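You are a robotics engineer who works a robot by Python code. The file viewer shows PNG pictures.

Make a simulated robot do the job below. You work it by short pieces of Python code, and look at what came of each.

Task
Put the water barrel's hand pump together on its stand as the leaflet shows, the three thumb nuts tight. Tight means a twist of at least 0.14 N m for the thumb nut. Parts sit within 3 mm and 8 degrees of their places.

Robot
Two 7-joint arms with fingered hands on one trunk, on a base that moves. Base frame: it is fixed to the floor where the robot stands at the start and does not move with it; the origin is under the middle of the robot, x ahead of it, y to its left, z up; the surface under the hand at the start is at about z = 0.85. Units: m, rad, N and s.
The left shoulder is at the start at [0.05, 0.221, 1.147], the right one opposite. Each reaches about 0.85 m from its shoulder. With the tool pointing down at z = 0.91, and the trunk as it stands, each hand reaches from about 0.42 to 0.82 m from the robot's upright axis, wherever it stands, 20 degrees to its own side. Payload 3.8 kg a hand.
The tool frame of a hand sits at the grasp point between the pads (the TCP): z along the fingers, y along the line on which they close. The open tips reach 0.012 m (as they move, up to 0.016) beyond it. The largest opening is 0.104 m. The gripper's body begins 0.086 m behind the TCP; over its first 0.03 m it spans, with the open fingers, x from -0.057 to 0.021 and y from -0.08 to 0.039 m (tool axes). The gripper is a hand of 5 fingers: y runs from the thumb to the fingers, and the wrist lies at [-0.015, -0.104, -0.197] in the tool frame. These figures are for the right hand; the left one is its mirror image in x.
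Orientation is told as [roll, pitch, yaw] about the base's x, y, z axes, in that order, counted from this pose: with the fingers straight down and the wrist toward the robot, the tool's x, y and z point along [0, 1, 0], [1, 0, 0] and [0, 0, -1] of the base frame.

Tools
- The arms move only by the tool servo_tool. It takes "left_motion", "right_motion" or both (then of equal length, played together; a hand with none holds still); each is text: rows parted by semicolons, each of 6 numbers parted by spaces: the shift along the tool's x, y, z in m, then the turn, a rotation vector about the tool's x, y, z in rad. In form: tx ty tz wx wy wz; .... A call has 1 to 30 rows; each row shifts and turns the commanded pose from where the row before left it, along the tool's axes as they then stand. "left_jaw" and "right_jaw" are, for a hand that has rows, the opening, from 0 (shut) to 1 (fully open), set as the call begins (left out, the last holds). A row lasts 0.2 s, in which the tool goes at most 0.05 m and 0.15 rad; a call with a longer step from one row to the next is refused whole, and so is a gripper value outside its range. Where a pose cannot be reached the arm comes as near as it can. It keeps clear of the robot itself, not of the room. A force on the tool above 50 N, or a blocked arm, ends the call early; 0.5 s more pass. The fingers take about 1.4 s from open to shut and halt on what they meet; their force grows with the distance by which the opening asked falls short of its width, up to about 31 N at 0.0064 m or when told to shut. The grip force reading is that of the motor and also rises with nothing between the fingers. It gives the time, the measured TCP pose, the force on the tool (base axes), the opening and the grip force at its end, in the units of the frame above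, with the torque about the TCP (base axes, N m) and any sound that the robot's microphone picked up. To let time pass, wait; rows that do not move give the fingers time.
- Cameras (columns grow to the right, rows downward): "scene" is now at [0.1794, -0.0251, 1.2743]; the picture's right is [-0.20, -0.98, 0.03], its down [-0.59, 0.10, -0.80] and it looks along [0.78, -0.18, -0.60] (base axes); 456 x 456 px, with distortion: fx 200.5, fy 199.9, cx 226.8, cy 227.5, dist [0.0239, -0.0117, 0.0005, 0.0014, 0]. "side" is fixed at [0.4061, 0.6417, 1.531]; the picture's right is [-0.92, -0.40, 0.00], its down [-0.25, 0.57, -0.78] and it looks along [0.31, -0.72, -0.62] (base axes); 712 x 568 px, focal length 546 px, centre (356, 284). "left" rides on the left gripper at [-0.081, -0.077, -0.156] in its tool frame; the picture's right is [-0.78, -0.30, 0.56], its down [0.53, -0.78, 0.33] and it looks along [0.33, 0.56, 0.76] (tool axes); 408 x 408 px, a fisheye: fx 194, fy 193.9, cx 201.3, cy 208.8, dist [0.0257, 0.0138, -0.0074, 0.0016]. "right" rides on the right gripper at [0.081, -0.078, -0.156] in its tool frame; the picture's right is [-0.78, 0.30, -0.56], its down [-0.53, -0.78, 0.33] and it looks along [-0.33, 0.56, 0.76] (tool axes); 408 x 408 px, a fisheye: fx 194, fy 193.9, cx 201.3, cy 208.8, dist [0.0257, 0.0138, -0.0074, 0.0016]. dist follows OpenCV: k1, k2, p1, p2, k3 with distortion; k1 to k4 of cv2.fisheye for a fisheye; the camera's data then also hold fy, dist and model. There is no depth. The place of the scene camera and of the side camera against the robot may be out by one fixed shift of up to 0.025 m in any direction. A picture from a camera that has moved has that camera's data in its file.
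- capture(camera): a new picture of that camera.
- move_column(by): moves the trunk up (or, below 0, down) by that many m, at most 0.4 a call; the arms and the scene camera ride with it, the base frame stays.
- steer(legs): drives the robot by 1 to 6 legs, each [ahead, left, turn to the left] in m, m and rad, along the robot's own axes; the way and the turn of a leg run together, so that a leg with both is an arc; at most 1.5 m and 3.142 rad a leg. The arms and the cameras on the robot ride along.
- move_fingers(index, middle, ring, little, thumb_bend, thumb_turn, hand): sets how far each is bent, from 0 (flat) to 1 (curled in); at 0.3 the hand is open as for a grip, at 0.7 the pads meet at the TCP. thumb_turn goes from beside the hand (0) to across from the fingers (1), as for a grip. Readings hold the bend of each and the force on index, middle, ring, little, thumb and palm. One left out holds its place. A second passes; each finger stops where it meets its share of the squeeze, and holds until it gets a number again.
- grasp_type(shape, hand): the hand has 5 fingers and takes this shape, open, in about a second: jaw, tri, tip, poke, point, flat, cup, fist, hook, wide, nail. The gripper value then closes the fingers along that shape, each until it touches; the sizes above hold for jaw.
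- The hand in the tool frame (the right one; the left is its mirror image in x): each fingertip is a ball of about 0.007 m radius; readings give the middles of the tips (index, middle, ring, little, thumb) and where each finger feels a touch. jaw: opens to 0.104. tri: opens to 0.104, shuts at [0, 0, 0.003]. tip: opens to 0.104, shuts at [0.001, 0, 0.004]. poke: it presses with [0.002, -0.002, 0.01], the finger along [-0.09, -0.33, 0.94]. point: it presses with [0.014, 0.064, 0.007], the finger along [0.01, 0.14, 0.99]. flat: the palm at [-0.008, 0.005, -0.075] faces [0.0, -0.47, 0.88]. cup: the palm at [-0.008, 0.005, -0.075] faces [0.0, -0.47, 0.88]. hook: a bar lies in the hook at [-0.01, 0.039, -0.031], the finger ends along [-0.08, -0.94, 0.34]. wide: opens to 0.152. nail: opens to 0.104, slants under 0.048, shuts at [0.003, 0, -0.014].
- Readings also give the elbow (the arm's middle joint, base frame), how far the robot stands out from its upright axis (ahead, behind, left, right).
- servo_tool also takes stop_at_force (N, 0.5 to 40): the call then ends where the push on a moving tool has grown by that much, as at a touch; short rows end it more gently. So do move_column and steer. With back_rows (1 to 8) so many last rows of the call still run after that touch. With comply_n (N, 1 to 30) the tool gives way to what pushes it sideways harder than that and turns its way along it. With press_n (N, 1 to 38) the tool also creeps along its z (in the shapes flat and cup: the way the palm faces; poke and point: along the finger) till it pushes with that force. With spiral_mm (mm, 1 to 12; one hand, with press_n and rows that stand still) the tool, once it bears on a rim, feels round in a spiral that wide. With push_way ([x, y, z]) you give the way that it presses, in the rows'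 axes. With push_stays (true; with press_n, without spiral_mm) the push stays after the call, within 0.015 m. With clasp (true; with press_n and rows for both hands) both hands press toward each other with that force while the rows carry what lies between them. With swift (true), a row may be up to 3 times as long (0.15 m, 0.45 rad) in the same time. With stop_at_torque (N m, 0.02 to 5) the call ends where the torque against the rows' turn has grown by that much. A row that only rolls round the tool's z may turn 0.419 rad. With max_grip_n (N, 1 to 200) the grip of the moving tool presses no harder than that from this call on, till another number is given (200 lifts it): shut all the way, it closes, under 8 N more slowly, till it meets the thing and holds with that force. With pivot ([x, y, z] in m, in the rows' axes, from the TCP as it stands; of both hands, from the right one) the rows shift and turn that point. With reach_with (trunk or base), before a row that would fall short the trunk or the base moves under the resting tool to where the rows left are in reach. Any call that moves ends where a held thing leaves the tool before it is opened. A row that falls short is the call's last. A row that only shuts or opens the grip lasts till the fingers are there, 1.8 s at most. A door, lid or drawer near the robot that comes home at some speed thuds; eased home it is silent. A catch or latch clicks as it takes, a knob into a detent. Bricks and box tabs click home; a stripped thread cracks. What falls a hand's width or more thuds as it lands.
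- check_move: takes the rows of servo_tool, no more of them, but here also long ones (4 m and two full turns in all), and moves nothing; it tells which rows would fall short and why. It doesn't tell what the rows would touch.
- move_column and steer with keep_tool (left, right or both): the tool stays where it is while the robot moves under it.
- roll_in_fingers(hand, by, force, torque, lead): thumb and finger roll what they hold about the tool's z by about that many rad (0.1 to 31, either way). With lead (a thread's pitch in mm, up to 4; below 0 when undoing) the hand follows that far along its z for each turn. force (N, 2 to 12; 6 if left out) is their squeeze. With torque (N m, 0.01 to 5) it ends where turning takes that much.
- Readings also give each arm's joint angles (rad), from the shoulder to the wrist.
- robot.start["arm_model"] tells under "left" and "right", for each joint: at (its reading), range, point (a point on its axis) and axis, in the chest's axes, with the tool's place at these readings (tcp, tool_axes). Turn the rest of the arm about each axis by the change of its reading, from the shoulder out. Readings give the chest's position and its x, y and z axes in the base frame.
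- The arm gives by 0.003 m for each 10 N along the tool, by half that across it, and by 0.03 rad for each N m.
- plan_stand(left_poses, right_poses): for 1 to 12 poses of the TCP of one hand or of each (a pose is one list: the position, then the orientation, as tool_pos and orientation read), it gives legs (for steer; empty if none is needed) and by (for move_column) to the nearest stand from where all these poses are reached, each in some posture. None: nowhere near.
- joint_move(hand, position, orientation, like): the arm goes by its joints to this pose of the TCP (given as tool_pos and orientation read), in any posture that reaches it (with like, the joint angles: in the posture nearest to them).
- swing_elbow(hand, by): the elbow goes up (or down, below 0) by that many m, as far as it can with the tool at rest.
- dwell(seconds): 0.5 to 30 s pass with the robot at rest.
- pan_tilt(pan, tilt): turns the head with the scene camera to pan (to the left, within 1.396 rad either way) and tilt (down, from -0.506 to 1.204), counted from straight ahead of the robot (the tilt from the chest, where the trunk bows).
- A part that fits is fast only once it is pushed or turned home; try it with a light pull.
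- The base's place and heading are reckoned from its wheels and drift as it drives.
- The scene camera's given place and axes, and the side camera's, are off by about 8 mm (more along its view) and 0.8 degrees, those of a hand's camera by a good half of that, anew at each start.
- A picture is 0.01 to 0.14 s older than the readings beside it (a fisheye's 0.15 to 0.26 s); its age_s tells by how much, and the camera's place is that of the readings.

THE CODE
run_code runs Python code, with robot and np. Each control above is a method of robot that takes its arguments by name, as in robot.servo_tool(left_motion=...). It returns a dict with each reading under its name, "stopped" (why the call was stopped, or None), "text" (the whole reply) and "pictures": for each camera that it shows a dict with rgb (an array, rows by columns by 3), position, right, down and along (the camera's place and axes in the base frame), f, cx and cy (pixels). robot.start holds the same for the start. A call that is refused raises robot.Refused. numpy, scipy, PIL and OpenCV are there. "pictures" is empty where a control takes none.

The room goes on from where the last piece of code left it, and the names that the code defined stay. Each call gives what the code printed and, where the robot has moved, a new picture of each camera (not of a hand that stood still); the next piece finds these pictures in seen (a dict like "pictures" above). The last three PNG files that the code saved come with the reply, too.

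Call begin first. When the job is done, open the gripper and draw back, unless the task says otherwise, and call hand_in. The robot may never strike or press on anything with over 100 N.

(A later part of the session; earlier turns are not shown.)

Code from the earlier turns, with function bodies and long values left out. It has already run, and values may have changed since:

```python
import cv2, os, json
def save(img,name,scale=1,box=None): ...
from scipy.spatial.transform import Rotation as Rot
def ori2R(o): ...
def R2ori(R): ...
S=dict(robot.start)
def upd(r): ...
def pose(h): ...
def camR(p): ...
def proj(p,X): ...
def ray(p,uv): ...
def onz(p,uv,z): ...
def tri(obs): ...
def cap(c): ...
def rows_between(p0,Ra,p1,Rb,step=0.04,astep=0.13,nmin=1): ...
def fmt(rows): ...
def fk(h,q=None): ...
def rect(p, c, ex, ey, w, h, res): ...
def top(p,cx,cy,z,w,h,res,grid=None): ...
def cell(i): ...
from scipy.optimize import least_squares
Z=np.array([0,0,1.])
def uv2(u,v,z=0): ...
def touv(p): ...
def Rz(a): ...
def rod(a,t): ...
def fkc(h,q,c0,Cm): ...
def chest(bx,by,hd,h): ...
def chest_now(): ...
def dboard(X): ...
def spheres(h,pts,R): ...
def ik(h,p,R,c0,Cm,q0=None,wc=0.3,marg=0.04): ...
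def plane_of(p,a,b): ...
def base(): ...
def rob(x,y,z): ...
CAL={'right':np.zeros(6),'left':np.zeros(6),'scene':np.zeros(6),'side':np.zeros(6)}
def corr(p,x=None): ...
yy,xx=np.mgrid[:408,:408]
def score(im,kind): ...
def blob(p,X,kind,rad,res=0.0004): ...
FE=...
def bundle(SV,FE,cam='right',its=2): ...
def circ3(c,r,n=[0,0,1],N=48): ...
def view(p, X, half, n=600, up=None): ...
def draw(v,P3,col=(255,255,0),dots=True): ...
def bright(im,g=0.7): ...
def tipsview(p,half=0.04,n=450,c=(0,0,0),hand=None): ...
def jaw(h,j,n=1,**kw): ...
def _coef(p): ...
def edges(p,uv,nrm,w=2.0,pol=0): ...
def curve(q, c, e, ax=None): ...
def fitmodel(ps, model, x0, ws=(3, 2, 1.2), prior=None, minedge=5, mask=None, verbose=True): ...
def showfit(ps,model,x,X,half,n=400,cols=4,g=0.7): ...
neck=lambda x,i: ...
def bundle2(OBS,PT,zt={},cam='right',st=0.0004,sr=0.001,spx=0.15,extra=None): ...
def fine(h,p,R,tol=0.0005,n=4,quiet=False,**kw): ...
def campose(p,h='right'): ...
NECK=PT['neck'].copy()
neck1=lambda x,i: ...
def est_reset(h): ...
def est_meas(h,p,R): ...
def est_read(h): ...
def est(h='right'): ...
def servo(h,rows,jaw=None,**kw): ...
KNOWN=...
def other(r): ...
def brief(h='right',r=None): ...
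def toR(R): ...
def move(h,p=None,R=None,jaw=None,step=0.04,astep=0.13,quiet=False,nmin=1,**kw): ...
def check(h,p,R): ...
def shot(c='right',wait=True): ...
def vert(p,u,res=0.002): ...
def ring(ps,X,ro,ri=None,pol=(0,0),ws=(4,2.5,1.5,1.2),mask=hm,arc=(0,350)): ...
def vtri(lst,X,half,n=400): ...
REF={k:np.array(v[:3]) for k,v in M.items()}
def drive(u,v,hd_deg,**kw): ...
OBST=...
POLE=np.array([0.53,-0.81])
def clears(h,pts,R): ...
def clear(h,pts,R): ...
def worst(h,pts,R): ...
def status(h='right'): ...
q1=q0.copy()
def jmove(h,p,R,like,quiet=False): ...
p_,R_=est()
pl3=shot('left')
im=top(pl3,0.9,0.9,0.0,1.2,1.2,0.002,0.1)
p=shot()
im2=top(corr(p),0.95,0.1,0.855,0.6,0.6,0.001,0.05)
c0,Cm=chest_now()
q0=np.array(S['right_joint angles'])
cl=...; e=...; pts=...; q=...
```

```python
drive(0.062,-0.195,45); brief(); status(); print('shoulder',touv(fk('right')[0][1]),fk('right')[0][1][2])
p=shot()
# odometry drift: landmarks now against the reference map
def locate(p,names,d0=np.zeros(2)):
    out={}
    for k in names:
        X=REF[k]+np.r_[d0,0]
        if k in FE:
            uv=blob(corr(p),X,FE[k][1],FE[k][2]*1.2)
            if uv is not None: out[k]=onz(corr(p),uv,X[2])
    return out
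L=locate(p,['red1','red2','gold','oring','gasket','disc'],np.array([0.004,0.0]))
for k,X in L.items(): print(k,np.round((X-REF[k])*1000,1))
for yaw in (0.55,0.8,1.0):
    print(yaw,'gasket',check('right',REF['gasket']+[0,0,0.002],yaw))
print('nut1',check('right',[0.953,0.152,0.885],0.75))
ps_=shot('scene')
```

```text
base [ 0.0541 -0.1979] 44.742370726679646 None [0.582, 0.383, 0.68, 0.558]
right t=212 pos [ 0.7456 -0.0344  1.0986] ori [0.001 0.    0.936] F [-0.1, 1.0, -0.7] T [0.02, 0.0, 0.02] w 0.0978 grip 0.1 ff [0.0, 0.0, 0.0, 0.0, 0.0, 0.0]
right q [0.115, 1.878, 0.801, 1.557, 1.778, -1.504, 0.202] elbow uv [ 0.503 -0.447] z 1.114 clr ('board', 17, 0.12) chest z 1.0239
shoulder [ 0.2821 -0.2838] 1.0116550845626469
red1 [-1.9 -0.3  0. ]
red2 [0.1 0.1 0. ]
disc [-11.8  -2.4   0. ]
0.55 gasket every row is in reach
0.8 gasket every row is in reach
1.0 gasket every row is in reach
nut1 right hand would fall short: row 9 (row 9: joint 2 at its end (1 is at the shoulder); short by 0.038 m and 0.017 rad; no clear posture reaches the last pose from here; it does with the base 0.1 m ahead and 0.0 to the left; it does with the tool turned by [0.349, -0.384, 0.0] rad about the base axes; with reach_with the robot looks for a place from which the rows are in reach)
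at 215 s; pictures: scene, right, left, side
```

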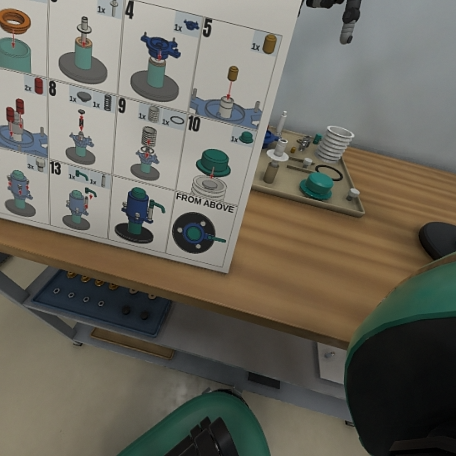

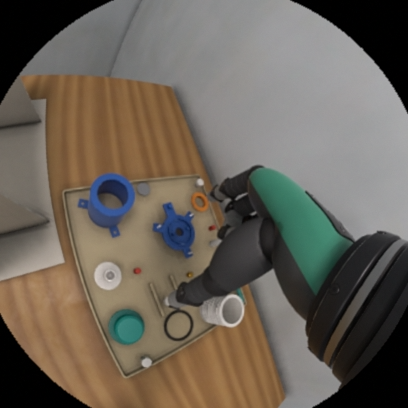

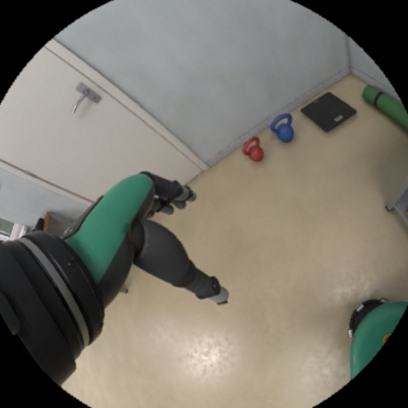

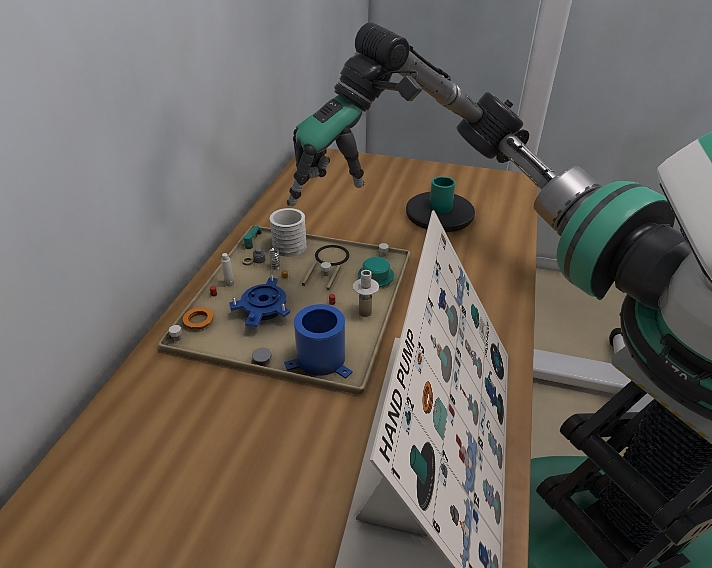

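```python
def go(p,R=None,seg=0.07,minclr=0.015,h='right',quiet=False,**kw):
    # straight move in short calls, watching the arm's clearance
    p0,Ra=est(h); p=np.asarray(p,float); Rb=Ra if R is None else toR(R)
    t=check(h,p,Rb)
    if 'every row' not in t: print('NOT MOVED:',t); raise RuntimeError('reach')
    rv=Rot.from_matrix(Ra.T@Rb).as_rotvec(); n=max(1,int(np.ceil(max(np.linalg.norm(p-p0)/seg,np.linalg.norm(rv)/0.35))))
    wmin=('',0,1)
    for i in range(1,n+1):
        r=move(h,p0+(p-p0)*i/n,Ra@Rot.from_rotvec(rv*i/n).as_matrix(),quiet=True,step=0.025,astep=0.1,**kw)
        w=worst(h,*fkc(h,S[h+'_joint angles'],*chest_now()))
        if w[2]<wmin[2]: wmin=w
        if r['stopped']: status(h); raise RuntimeError('stopped '+str(r['stopped']))
        if w[2]<minclr: status(h); raise RuntimeError('clearance')
    if not quiet: 
        pp,RR=est(h); print('at',pp,np.round(R2ori(RR),3),'clr',wmin,'q',S[h+'_joint angles'])
def setw(w,h='right',**kw): return jaw(h,min(1.0,max(0.0,w/0.104)),**kw)
upd(robot.grasp_type(shape='tri',hand='right')); setw(0.066); print(S['right_width'],S['right_fingertips'])
G=REF['gasket']; GS=[]
go([0.87,0.03,1.0],0.9); 
go(G+[-0.01,-0.02,0.07],0.9); GS.append(shot())
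go(G+[0.0,-0.05,0.06],0.45); GS.append(shot())
go(G+[-0.04,0.0,0.07],1.3); GS.append(shot())
save(bright(np.hstack([top(corr(p),0.93,0.08,0.866,0.2,0.2,0.0004,0.02) for p in GS]),0.8),'a.png')
```

```text
>> left_mean force: [-0.06, -0.09, -0.1] | right_mean force: [-0.19, 0.08, -0.15]
0.0662 [[0.0078, 0.0402, 0.004], [-0.0093, 0.0402, 0.0037], [-0.0252, -0.0068, -0.055], [-0.0367, -0.0076, -0.0604], [-0.0002, -0.0408, 0.0033]]
at [0.8696 0.0307 1.0012] [-0.002  0.005  0.902] clr ('wall', 19, 0.084) q [-0.368, 2.112, 0.768, 1.101, 1.963, -1.119, -0.047]
at [0.9321 0.0713 0.9392] [-0.    -0.004  0.896] clr ('wall', 19, 0.016) q [-0.785, 2.335, 0.895, 0.595, 2.199, -1.035, -0.309]
right q [-0.674, 2.286, 0.759, 0.782, 2.049, -0.949, 0.04] elbow uv [ 0.559 -0.301] z 1.107 clr ('wall', 19, 0.013) chest z 1.0239
Traceback (most recent call last):
  File "code37", line 22, in <module>
    go(G+[0.0,-0.05,0.06],0.45); GS.append(shot())
    ~~^^^^^^^^^^^^^^^^^^^^^^^^^
  File "code37", line 14, in go
    if w[2]<minclr: status(h); raise RuntimeError('clearance')
                               ^^^^^^^^^^^^^^^^^^^^^^^^^^^^^^^
RuntimeError: clearance
at 227 s; pictures: scene, right, side
```

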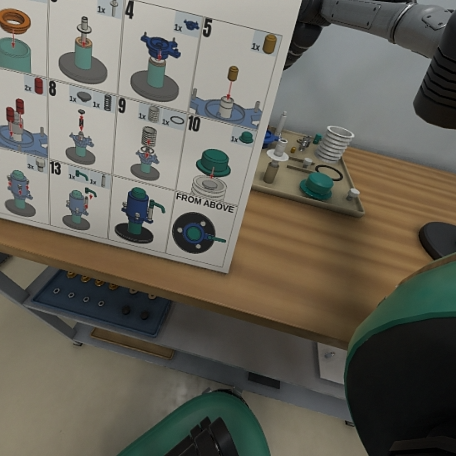

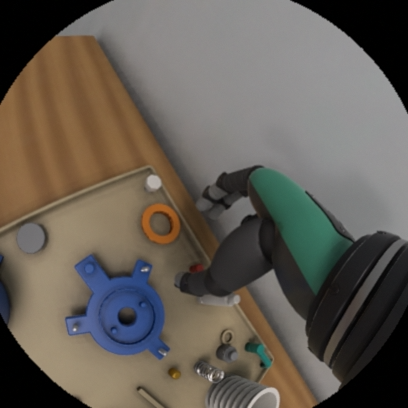

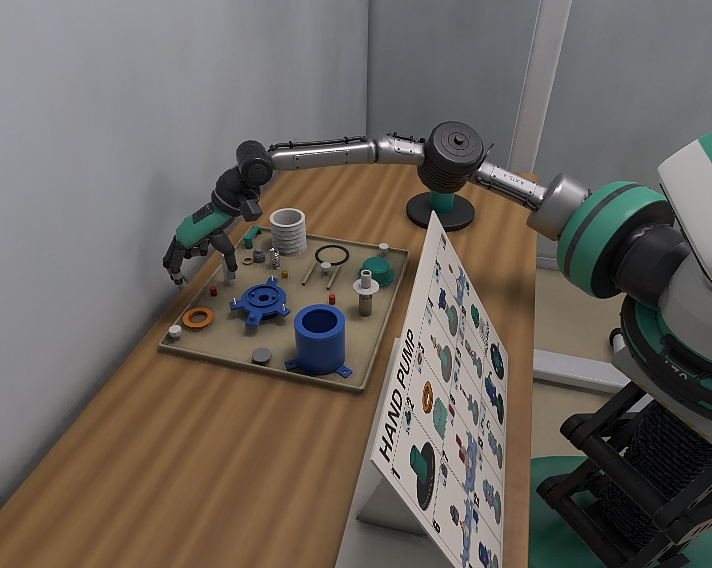

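```python
p=shot(); GS.append(p); sdp=shot('side',False); hand0=p
move('right',est()[0]+[-0.01,0,0.04])
pix={'red1':(213.3,290.8),'red2':(332.1,299.3),'gold':(284.8,274.2),'oring':(332,255),'gasket':(197.8,317.5),'disc':(261.8,355.2),'neck':(443,180.5),'housing':(319.5,321),'bellows':(287.5,217),'tubetop':(366.3,272.6),'baseplate':(263.7,298)}
def f(x):
    q=corr(sdp,x); return np.concatenate([proj(q,REF[k])[0]-uv for k,uv in pix.items()])
s=least_squares(f,np.zeros(6),x_scale=0.01); CAL['side']=s.x; print(s.x,np.round(s.fun.reshape(-1,2),1).tolist())
def toolgrid(pc,hand,plane='yz',half=0.13,c=(0,-0.02,-0.09),res=0.0004):
    R=hand['R']; o=hand['tcp']+R@np.array(c,float); a=R[:,1] if plane=='yz' else R[:,0]; k=1 if plane=='yz' else 0
    im=bright(rect(corr(pc),o,a,R[:,2],2*half,2*half,res)); n=im.shape[0]
    for t in np.arange(-0.3,0.3,0.02):
        u=int(round((t-c[k])/res+(n-1)/2)); v=int(round((t-c[2])/res+(n-1)/2))
        if 0<=u<n: im[::4,u]=(255,255,0); cv2.putText(im,'%d'%round(t*1000),(u+2,12),0,0.4,(255,255,0),1)
        if 0<=v<n: im[v,::4]=(255,255,0); cv2.putText(im,'%d'%round(t*1000),(2,v-2),0,0.4,(255,255,0),1)
    return im
save(toolgrid(sdp,hand0),'a.png')
save(bright(np.hstack([top(corr(p),0.93,0.06,0.866,0.24,0.24,0.0004,0.02) for p in GS]),0.8),'b.png')
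```

```text
right t=228 pos [0.9263 0.0573 0.9728] ori [ 0.001 -0.005  0.678] F [0.4, -0.7, -0.1] T [0.01, 0.0, 0.01] w 0.0658 grip 0.0 ff [0.0, 0.0, 0.1, 0.1, 0.0, 0.1]
[ 0.0085 -0.0009  0.003  -0.0117 -0.0033 -0.0099] [[-0.3, -0.9], [0.1, -2.0], [-0.2, 0.5], [0.1, -0.2], [0.4, 0.3], [-0.1, 1.3], [0.7, 0.3], [0.7, -1.1], [-0.6, 0.3], [-1.0, 1.3], [0.3, 0.2]]
at 228 s; pictures: scene, right, side, a.png, b.png
```

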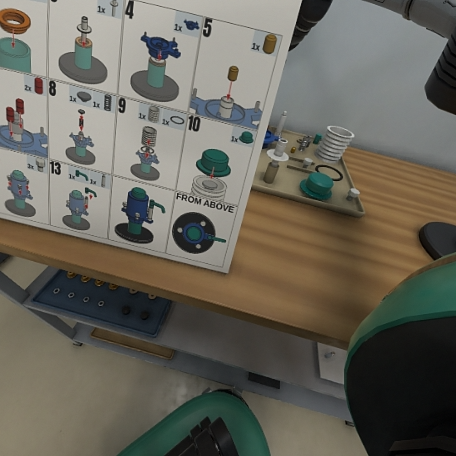

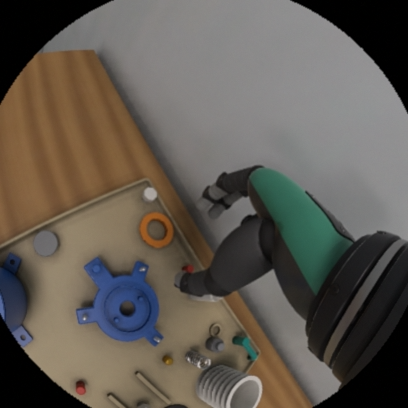

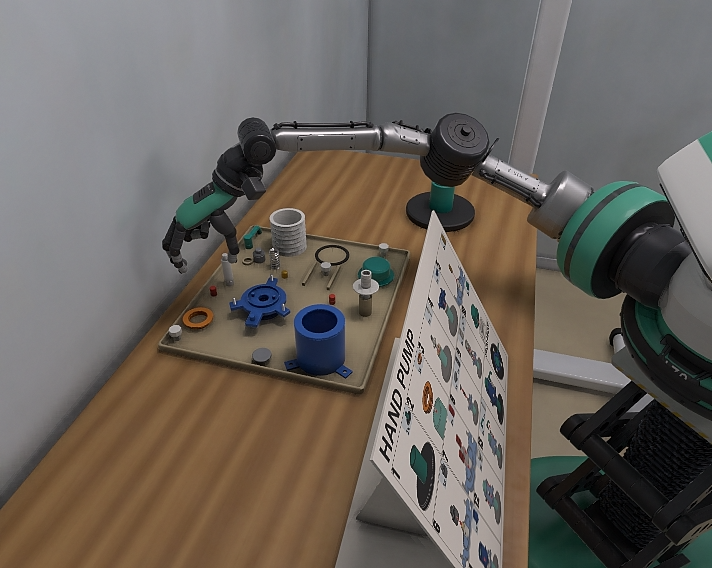

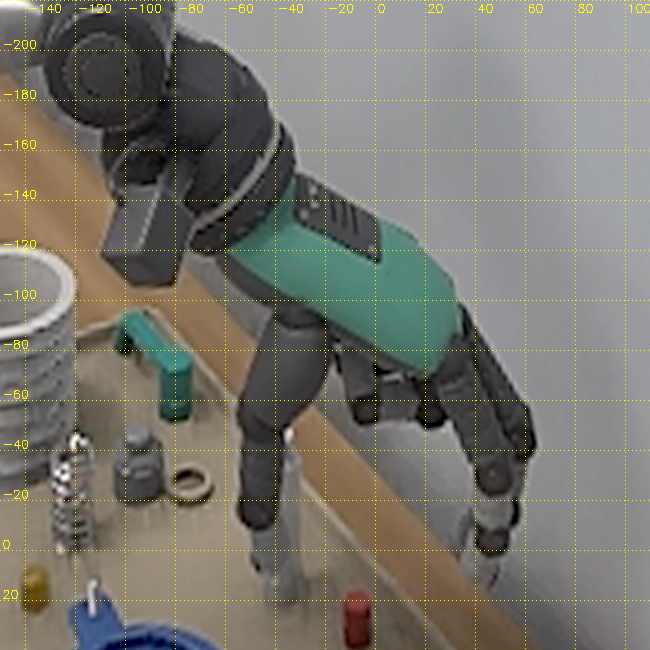

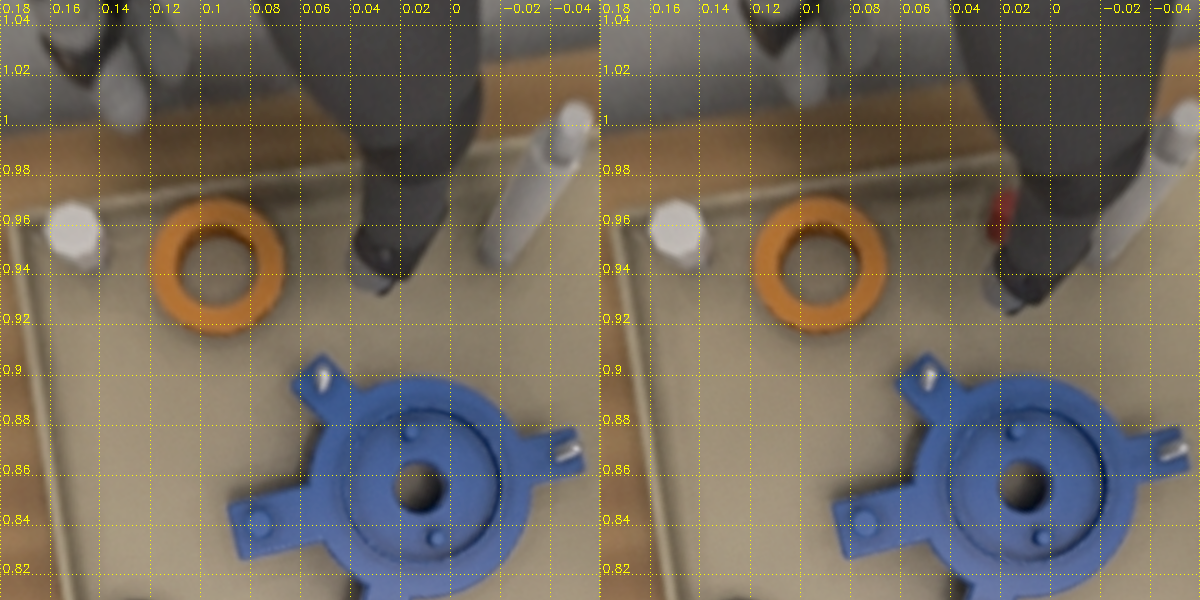

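```python
KNOWN|={'left_mean force','right_mean force'}
def handmask(p,grow=0.0015):
    q=corr(p); m=np.zeros((408,408),np.uint8); T=p['tips']
    cv2.fillPoly(m,[np.array([(232,232),(250,200),(248,170),(262,160),(300,178),(355,228),(408,225),(408,408),(330,385),(300,330),(268,275),(245,280)])],1)
    def cap_(a,b_,ra,rb):
        for s in np.linspace(0,1,12):
            X=p['tcp']+p['R']@(np.array(a)*(1-s)+np.array(b_)*s); r=(ra*(1-s)+rb*s+grow)/np.linalg.norm(X-q['position'])*200
            uv=proj(q,X)[0]; cv2.circle(m,(int(round(uv[0]*8)),int(round(uv[1]*8))),int(r*8),1,-1,8,3)
    t=T[4]; j=np.array([0,0.45*t[1]-0.026,-0.05]); k=t*0.6+j*0.4+[0,-0.002 if t[2]>-0.008 else -0.012,0]
    cap_(t,k,0.0068,0.009); cap_(k,j,0.009,0.011); cap_(j,(-0.003,-0.03,-0.085),0.013,0.017)
    for t in T[:4]:
        if t[2]>-0.03:
            j=np.array([t[0],0.55*t[1]+0.027,-0.04]); cap_(t,j,0.0065,0.009); cap_(j,(t[0],0.028,-0.08),0.009,0.01)
        else: cap_(t,(t[0],0.02,-0.05),0.008,0.009)
    m[np.hypot(xx-201.3,yy-208.8)>212]=1
    return m
_shot=shot
def shot(c='right',wait=True):
    p=_shot(c,wait)
    if c=='right': p['mask']=handmask(p)
    return p
def intool(p,X): return p['R'].T@(np.asarray(X,float)-p['tcp'])
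def locz(p,edges_,X,ws=(3,2,1.2),verbose=True):
    m=lambda x,i:[(np.r_[x[:2],X[2]],Z,edges_)]
    x=fitmodel([p],m,X[:2],ws=ws,verbose=verbose); return np.r_[x,X[2]],m
E_G=[('c',0,0.0263,70,290,0),('c',0,0.016,0,350,0)]
upd(robot.grasp_type(shape='tip',hand='right')); setw(0.066); print(S['right_width'],S['right_fingertips'])
for p in GS: p['mask']=handmask(p)
G,m=locz(GS[0],E_G,REF['gasket'])
yaw=1.0
go(G+[0,0,0.085],yaw,minclr=0.0); go(G+[0,0,0.035],yaw,minclr=0.0)
p=shot(); G,m=locz(p,E_G,G); print(intool(p,G))
ov=p['rgb'].copy(); ov[p['mask']>0]=ov[p['mask']>0]//2+np.array([0,0,100],np.uint8)
save(np.hstack([showfit([p],m,G[:2],G,0.07,600),cv2.resize(ov[140:340,130:330],None,fx=3,fy=3)]),'a.png')
```

```text
0.0667 [[0.0005, 0.0407, 0.0043], [-0.0093, -0.0044, -0.047], [-0.0252, -0.0068, -0.055], [-0.0361, -0.0076, -0.0621], [0.0002, -0.0398, 0.0036]]
fit [0.9419 0.0928] n 57 med 0.25
NOT MOVED: right hand would fall short: row 3 (row 3: the arm is stretched; short by 0.014 m and 0.105 rad; no clear posture reaches the last pose from here; it does with the base 0.1 m ahead and 0.0 to the left; it does with the tool turned by [0.436, -0.279, 0.0] rad about the base axes; with reach_with the robot looks for a place from which the rows are in reach)
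Traceback (most recent call last):
  File "code39", line 32, in <module>
    go(G+[0,0,0.085],yaw,minclr=0.0); go(G+[0,0,0.035],yaw,minclr=0.0)
    ~~^^^^^^^^^^^^^^^^^^^^^^^^^^^^^^
  File "code37", line 6, in go
    if 'every row' not in t: print('NOT MOVED:',t); raise RuntimeError('reach')
                                                    ^^^^^^^^^^^^^^^^^^^^^^^^^^^
RuntimeError: reach
at 230 s; pictures: scene, side
```

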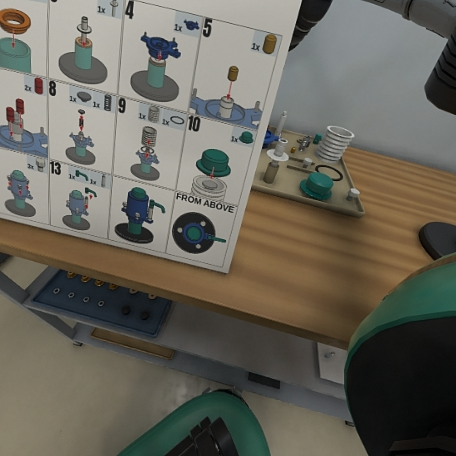

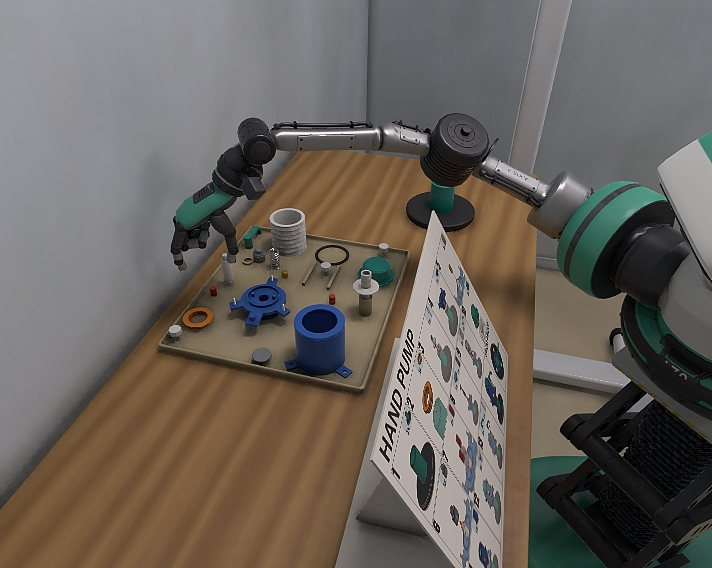

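```python
ps_=shot('scene'); save(bright(ps_['rgb']),'a.png',6,(150,350,310,456))
move('right',est()[0]+[-0.05,-0.05,0.03])
drive(0.063,-0.135,45); brief(); status(); print('shoulder',touv(fk('right')[0][1]))
for dz in (0.085,0.035,0): print(dz,check('right',G+[0,0,dz],1.0))
print('nut1',check('right',[0.953,0.150,0.885],0.75))
ps2=shot('scene'); save(bright(ps2['rgb']),'b.png',6,(150,350,310,456))
```

```text
right t=232 pos [0.8752 0.0091 1.0035] ori [-0.002 -0.003  0.672] F [0.0, 0.3, -0.4] T [0.0, -0.03, 0.0] w 0.0667 grip 0.1 ff [0.1, 0.0, 0.1, 0.1, 0.0, 0.0]
base [ 0.0647 -0.1313] 44.68507494716656 None [0.685, 0.378, 0.68, 0.582]
right t=234 pos [0.8742 0.0744 1.0037] ori [-0.003 -0.004  0.67 ] F [-0.3, -0.8, -0.6] T [0.01, 0.02, 0.01] w 0.0667 grip 0.0 ff [0.1, 0.0, 0.0, 0.0, 0.0, 0.0]
right q [-0.23, 2.087, 0.634, 1.213, 1.819, -1.108, 0.255] elbow uv [ 0.537 -0.321] z 1.135 clr ('wall', 19, 0.072) chest z 1.0231
shoulder [ 0.2911 -0.2191]
0.085 every row is in reach
0.035 every row is in reach
0 every row is in reach
nut1 every row is in reach
at 235 s; pictures: scene, right, left, side, a.png, b.png
```

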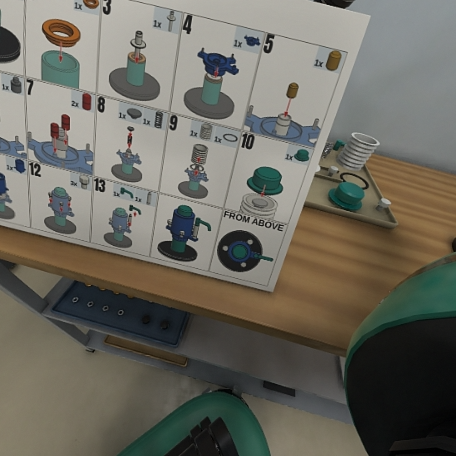

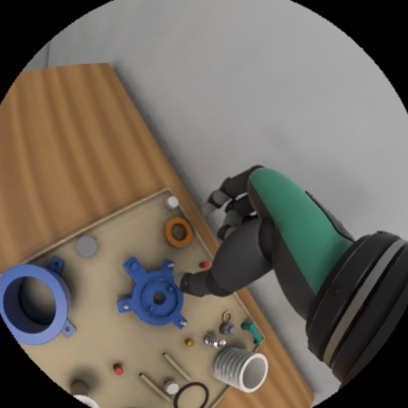

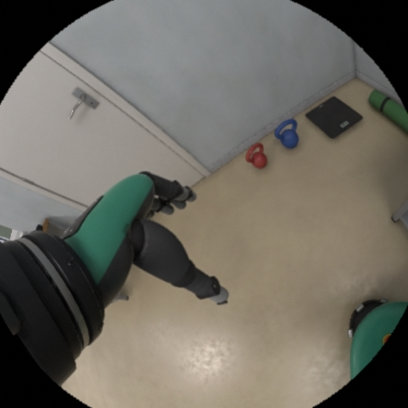

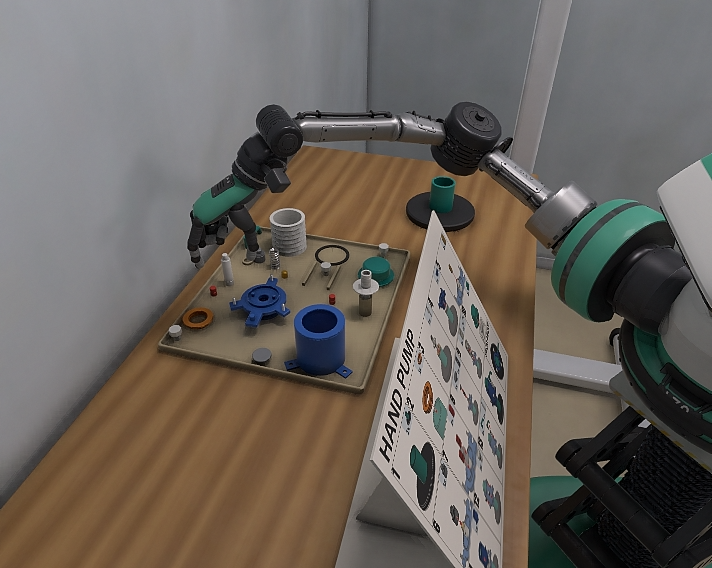

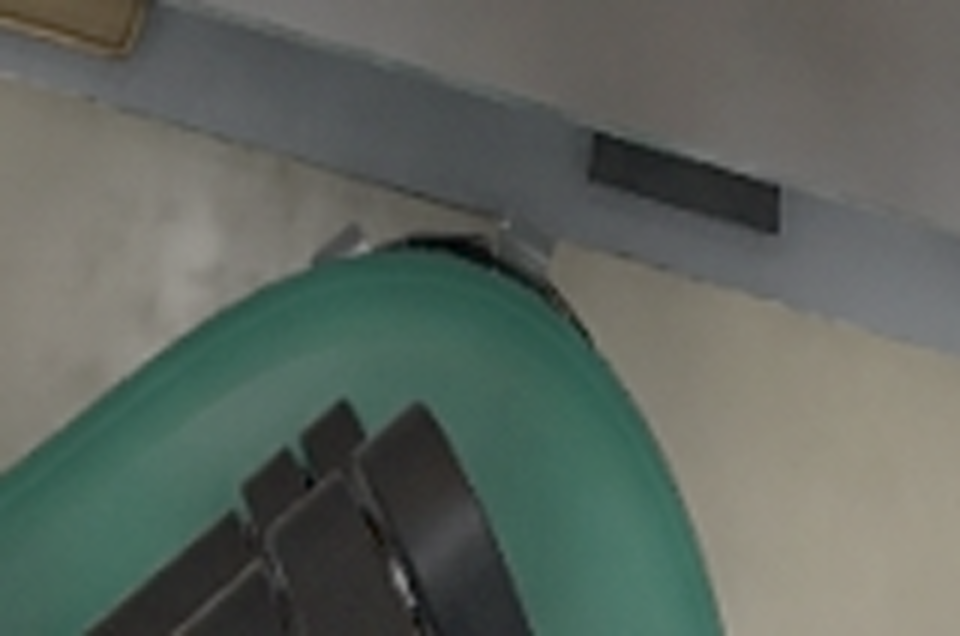

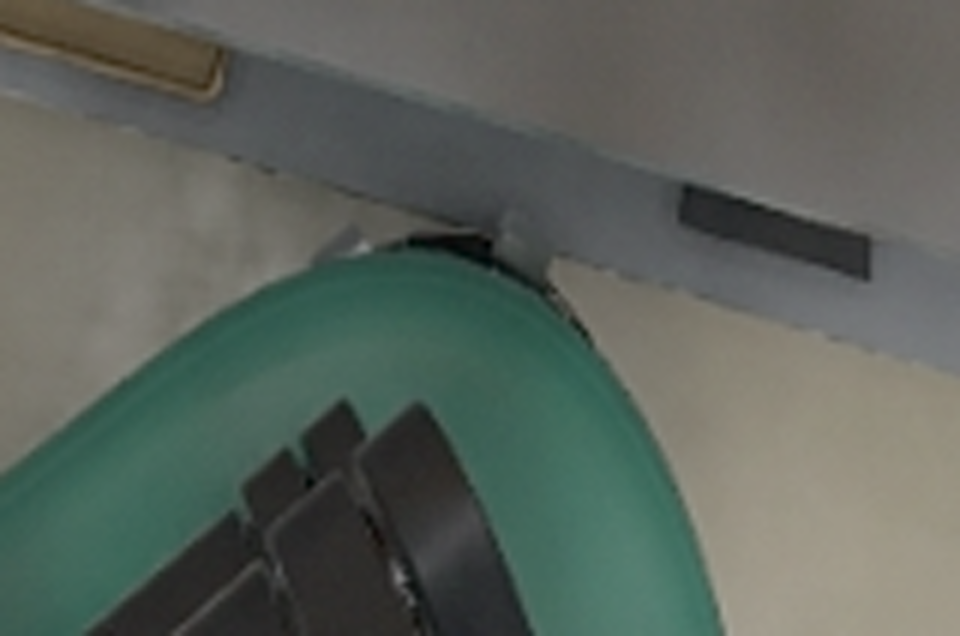

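```python
drive(0.053,-0.12,44.7); status()
p=shot(); G,m=locz(p,E_G,G,ws=(5,3,2,1.2)); print(G-REF['gasket'])
yaw=1.0
go(G+[0,0,0.085],yaw,minclr=0.0); go(G+[0,0,0.035],yaw,minclr=0.0)
p=shot(); G,m=locz(p,E_G,G); print(intool(p,G)); status()
ov=p['rgb'].copy(); ov[p['mask']>0]=ov[p['mask']>0]//2+np.array([0,0,100],np.uint8)
save(np.hstack([showfit([p],m,G[:2],G,0.07,600),cv2.resize(ov[140:340,130:330],None,fx=3,fy=3)]),'a.png')
```

```text
base [ 0.051  -0.1216] 45.028849624245055 None [0.685, 0.378, 0.679, 0.583]
right q [-0.23, 2.087, 0.634, 1.213, 1.819, -1.108, 0.255] elbow uv [ 0.526 -0.31 ] z 1.135 clr ('wall', 19, 0.083) chest z 1.0238
fit [0.9418 0.0936] n 57 med 0.11
[0.0005 0.0007 0.    ]
at [0.9405 0.095  0.9528] [-0.    -0.009  0.996] clr ('wall', 19, 0.006) q [-0.888, 2.424, 0.824, 0.19, 2.51, -1.227, -0.681]
at [0.9413 0.0941 0.9038] [-0.002  0.003  1.004] clr ('wall', 19, 0.003) q [-0.887, 2.314, 0.841, 0.419, 2.443, -1.087, -0.642]
fit [0.9424 0.0926] n 54 med 0.34
[-0.0019 -0.0013  0.0351]
right q [-0.887, 2.314, 0.843, 0.419, 2.443, -1.086, -0.642] elbow uv [ 0.569 -0.204] z 1.072 clr ('wall', 19, 0.003) chest z 1.0249
at 241 s; pictures: scene, right, left, side, a.png
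```

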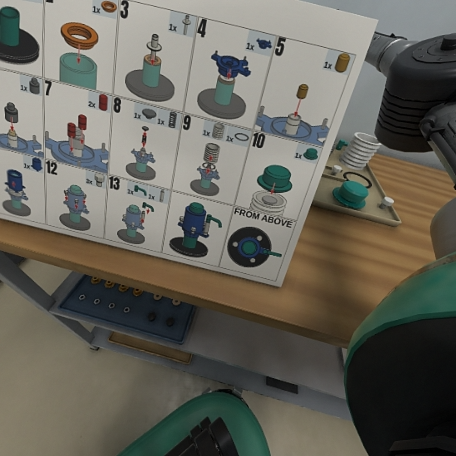

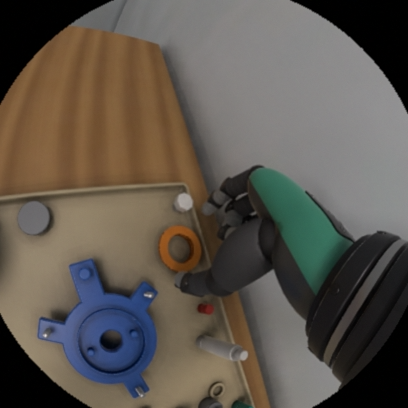

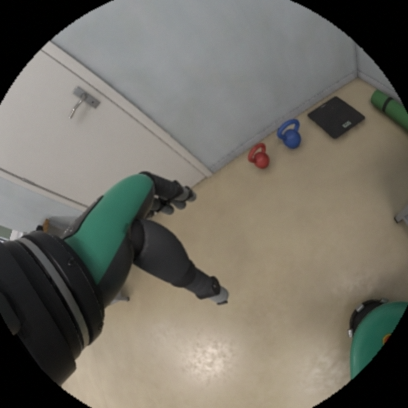

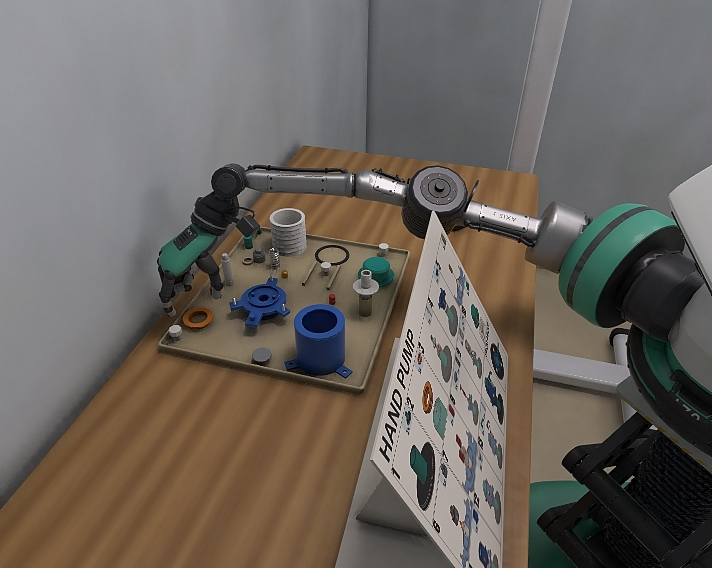

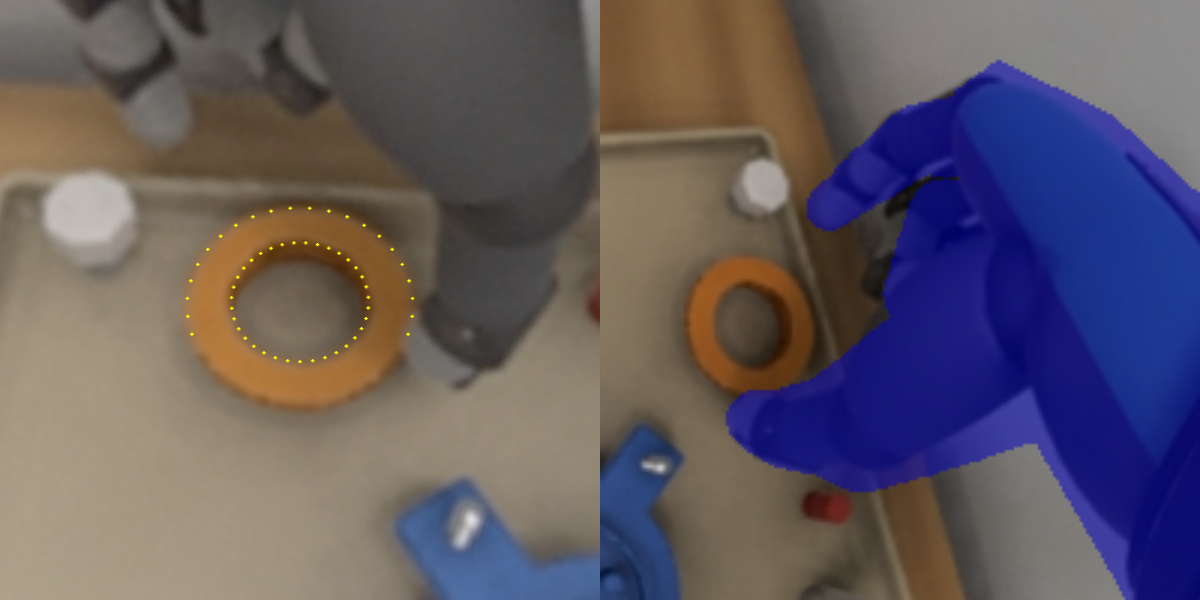

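```python
def pinchmid(): 
    T=np.array(S['right_fingertips']); sh=S['right_shape']
    return (T[4]+(T[0] if sh in('tip','nail') else (T[0]+T[1])/2))/2
setw(0.061); R=toR(yaw)
tgt=G-R@np.array([0.0004,0,0]); tgt[2]=0.871
move('right',tgt+[0,0,0.012],R,step=0.008,stop_at_force=3)
p=shot(); G,m=locz(p,E_G,G); print(intool(p,G)); tgt=G-R@np.array([0.0004,0,0]); tgt[2]=0.871
move('right',tgt,R,step=0.004,stop_at_force=2.5)
p=shot(); G,m=locz(p,E_G,G); print(intool(p,G),pinchmid()); status()
save(showfit([p],m,G[:2],G,0.07,600),'a.png')
```

```text
right t=243 pos [0.9431 0.0923 0.8832] ori [0.003 0.    0.998] F [0.5, 0.0, 0.3] T [-0.01, 0.01, -0.02] w 0.0604 grip 0.0 ff [0.1, 0.0, 0.0, 0.1, 0.1, 0.1]
fit [0.9411 0.0928] n 53 med 0.28
[ 0.002  -0.0013  0.0147]
   >> stopped in row 4 (right hand): the force on the tool changed by as much as was asked; the commanded pose now lies on the row's line, as far along as the tool got
right t=245 pos [0.9434 0.0928 0.8768] ori [ 0.006 -0.001  0.996] F [1.2, 0.2, 0.4] T [0.02, 0.0, 0.0] w 0.0611 grip 0.0 ff [1.0, 0.0, 0.0, 0.1, 0.1, 0.0]
fit [0.9421 0.0926] n 51 med 0.30
[ 0.0007 -0.0011  0.0082] [0.     0.0002 0.0034]
right q [-0.913, 2.274, 0.85, 0.483, 2.442, -1.021, -0.635] elbow uv [ 0.57  -0.215] z 1.064 clr ('wall', 19, 0.001) chest z 1.0249
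at 246 s; pictures: scene, right, side, a.png
```

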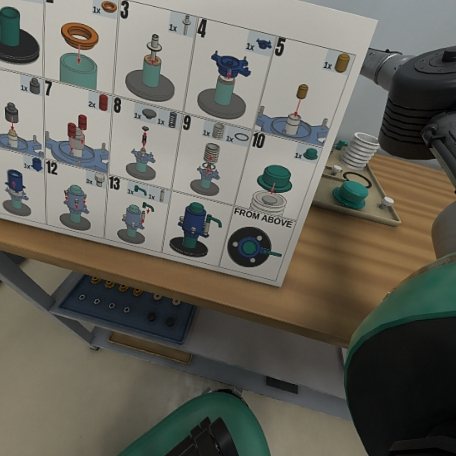

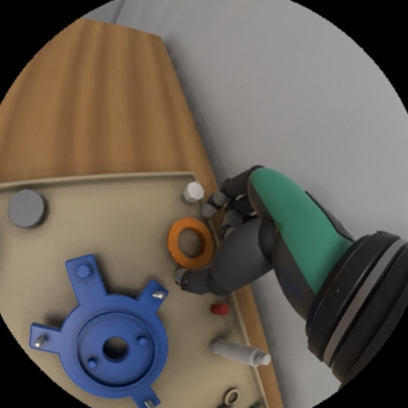

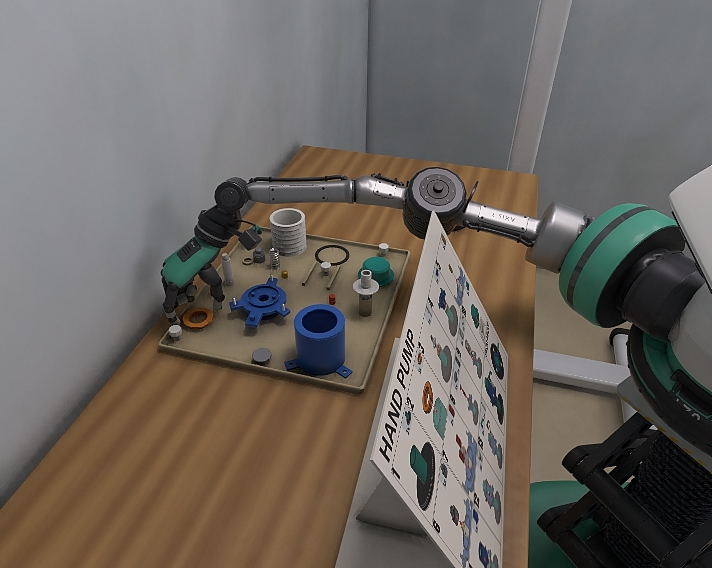

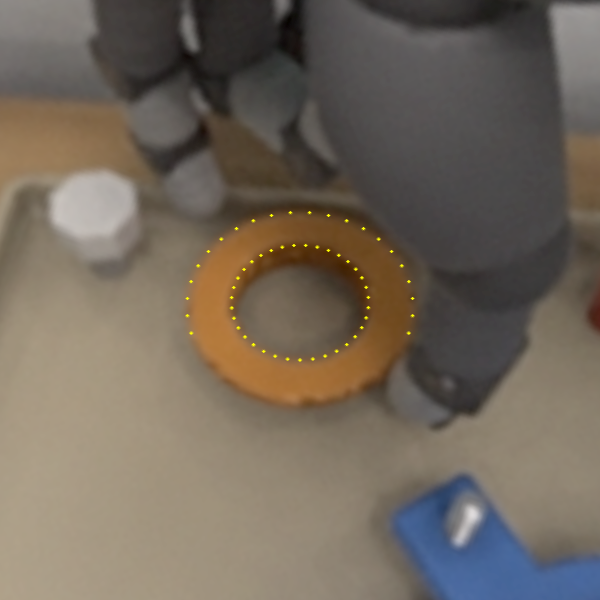

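```python
print(S.get('right_touch'))
servo('right',[[0,0,-0.002,0,0,0]])
R=toR(1.04); tgt=G+R@np.array([0.001,-0.0028,0]); tgt[2]=0.8785
move('right',tgt,R,step=0.004)
tgt[2]=0.871
move('right',tgt,R,step=0.003,stop_at_force=2.5); print(S.get('right_touch'))
p=shot(); G2,m=locz(p,E_G,G); print(intool(p,G2),pinchmid(),G2-G); status()
save(showfit([p],m,G2[:2],G,0.07,600),'a.png')
```

```text
[[-0.0025, 0.0402, 0.0111], None, None, None, None]
right t=247 pos [0.94   0.0905 0.8784] ori [-0.004  0.001  1.044] F [0.1, -0.1, 0.3] T [-0.01, 0.01, -0.04] w 0.0613 grip 0.1 ff [0.1, 0.1, 0.1, 0.0, 0.0, 0.0]
right t=248 pos [0.9398 0.0903 0.8713] ori [-0.003  0.001  1.043] F [-0.1, 0.7, 0.6] T [-0.01, 0.01, 0.01] w 0.0613 grip 0.0 ff [0.0, 0.1, 0.1, 0.0, 0.0, 0.1]
[[-0.0025, 0.0402, 0.0111], None, None, None, None]
fit [0.9423 0.0924] n 48 med 0.25
[-0.0011  0.0032  0.0025] [ 0.0003 -0.0006  0.0033] [ 0.0002 -0.0002  0.    ]
right q [-0.902, 2.244, 0.855, 0.534, 2.435, -1.011, -0.679] elbow uv [ 0.57  -0.223] z 1.064 clr ('wall', 19, 0.007) chest z 1.0249
at 249 s; pictures: scene, right, side, a.png
```

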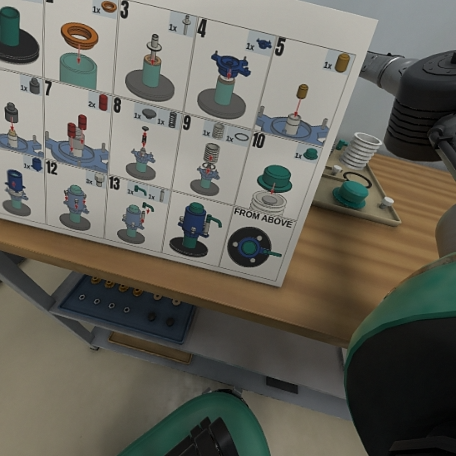

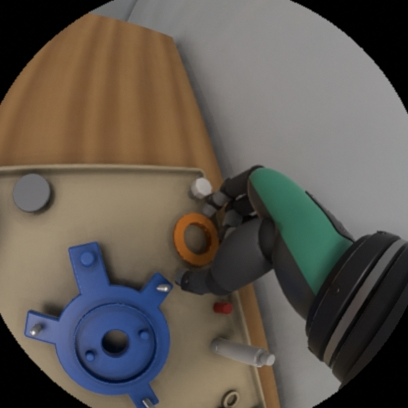

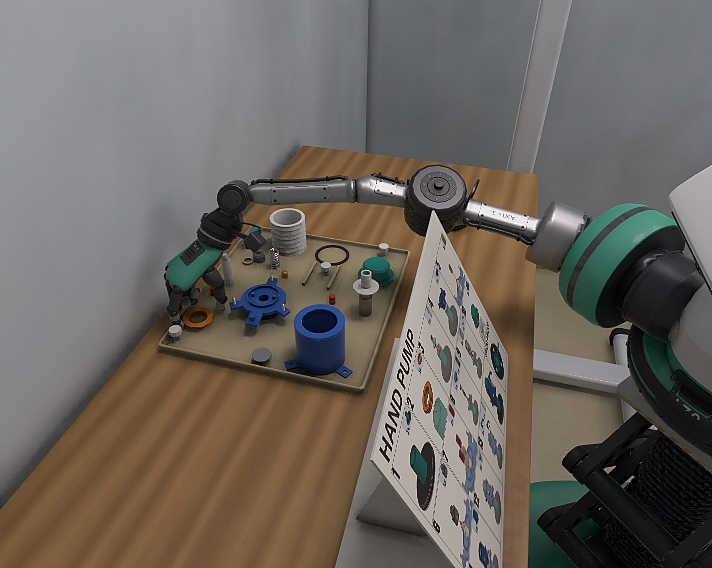

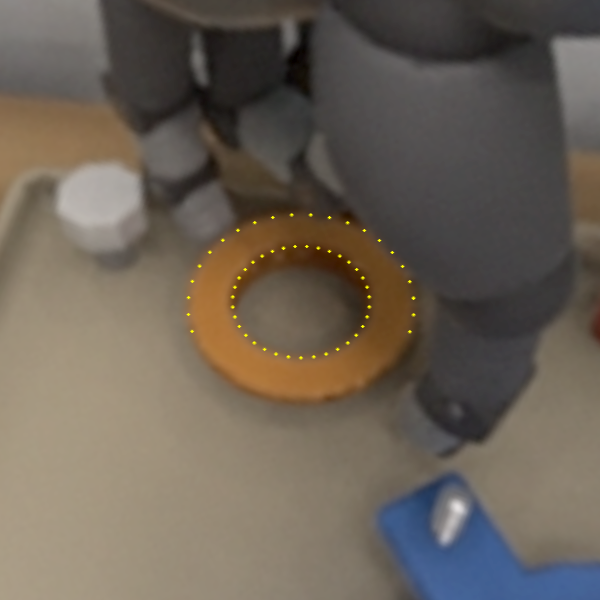

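```python
def upd(r):
    if 'right_tool_pos' in r:
        for k in('right_touch','left_touch'): S.pop(k,None)
    for k,v in r.items():
        if k!='pictures': S[k]=v
    return r
def grip(n,h='right'):
    r=servo(h,[np.zeros(6)],jaw=0,max_grip_n=n); upd(robot.dwell(seconds=0.5))
    print('grip w %.4f'%S[h+'_width'],S[h+'_finger forces'],'F',S[h+'_force'],'touch',S.get(h+'_touch'),'tips',[S[h+'_fingertips'][i] for i in(0,1,4)])
grip(5)
servo('right',[[0,0,-0.005,0,0,0]]*3); brief(); print(S.get('right_touch'))
p=shot()
def tiltax(R,a,b_): return Rot.from_rotvec(R@np.array([a,b_,0])).apply(-R[:,2])
def inhand(p,edges_,c0,sz=0.0007,stilt=0.05,sxy=0.005,t0=(0,0),ws=(3,2,1.2),half=0.045):
    # part pose in the tool frame: centre c (tool), tilt about tool x,y
    x0=np.r_[c0,t0]
    m=lambda x,i:[(p['tcp']+p['R']@x[:3],tiltax(p['R'],x[3],x[4]),edges_)]
    x=fitmodel([p],m,x0,ws=ws,prior=lambda x:(x-x0)/np.array([sxy,sxy,sz,stilt,stilt])*0.5)
    return x,showfit([p],m,x,p['tcp']+p['R']@np.array([0,0,x[2]/2]),half,600)
xg,im=inhand(p,E_G,[0,0,0.0025]); save(im,'a.png')
```

```text
grip w 0.0465 [4.6, 0.1, 0.0, 0.0, 4.6, 0.0] F [-0.4, 0.0, -0.1] touch [[0.0002, 0.024, 0.0038], None, None, None, [0.0, -0.0276, 0.0047]] tips [[-0.0003, 0.029, 0.0038], [-0.0091, -0.0029, -0.0554], [-0.0008, -0.0331, 0.0023]]
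right t=252 pos [0.9398 0.0906 0.8859] ori [-0.006  0.002  1.045] F [0.2, 0.1, -0.7] T [-0.01, 0.05, 0.01] w 0.0463 grip 5.0 ff [4.9, 0.0, 0.0, 0.0, 4.4, 0.1]
[[0.0003, 0.0244, 0.0037], None, None, None, [-0.0004, -0.0276, 0.0046]]
fit [-0.0004 -0.0024  0.0011 -0.0056 -0.0073] n 45 med 0.21
at 252 s; pictures: scene, right, side, a.png
```

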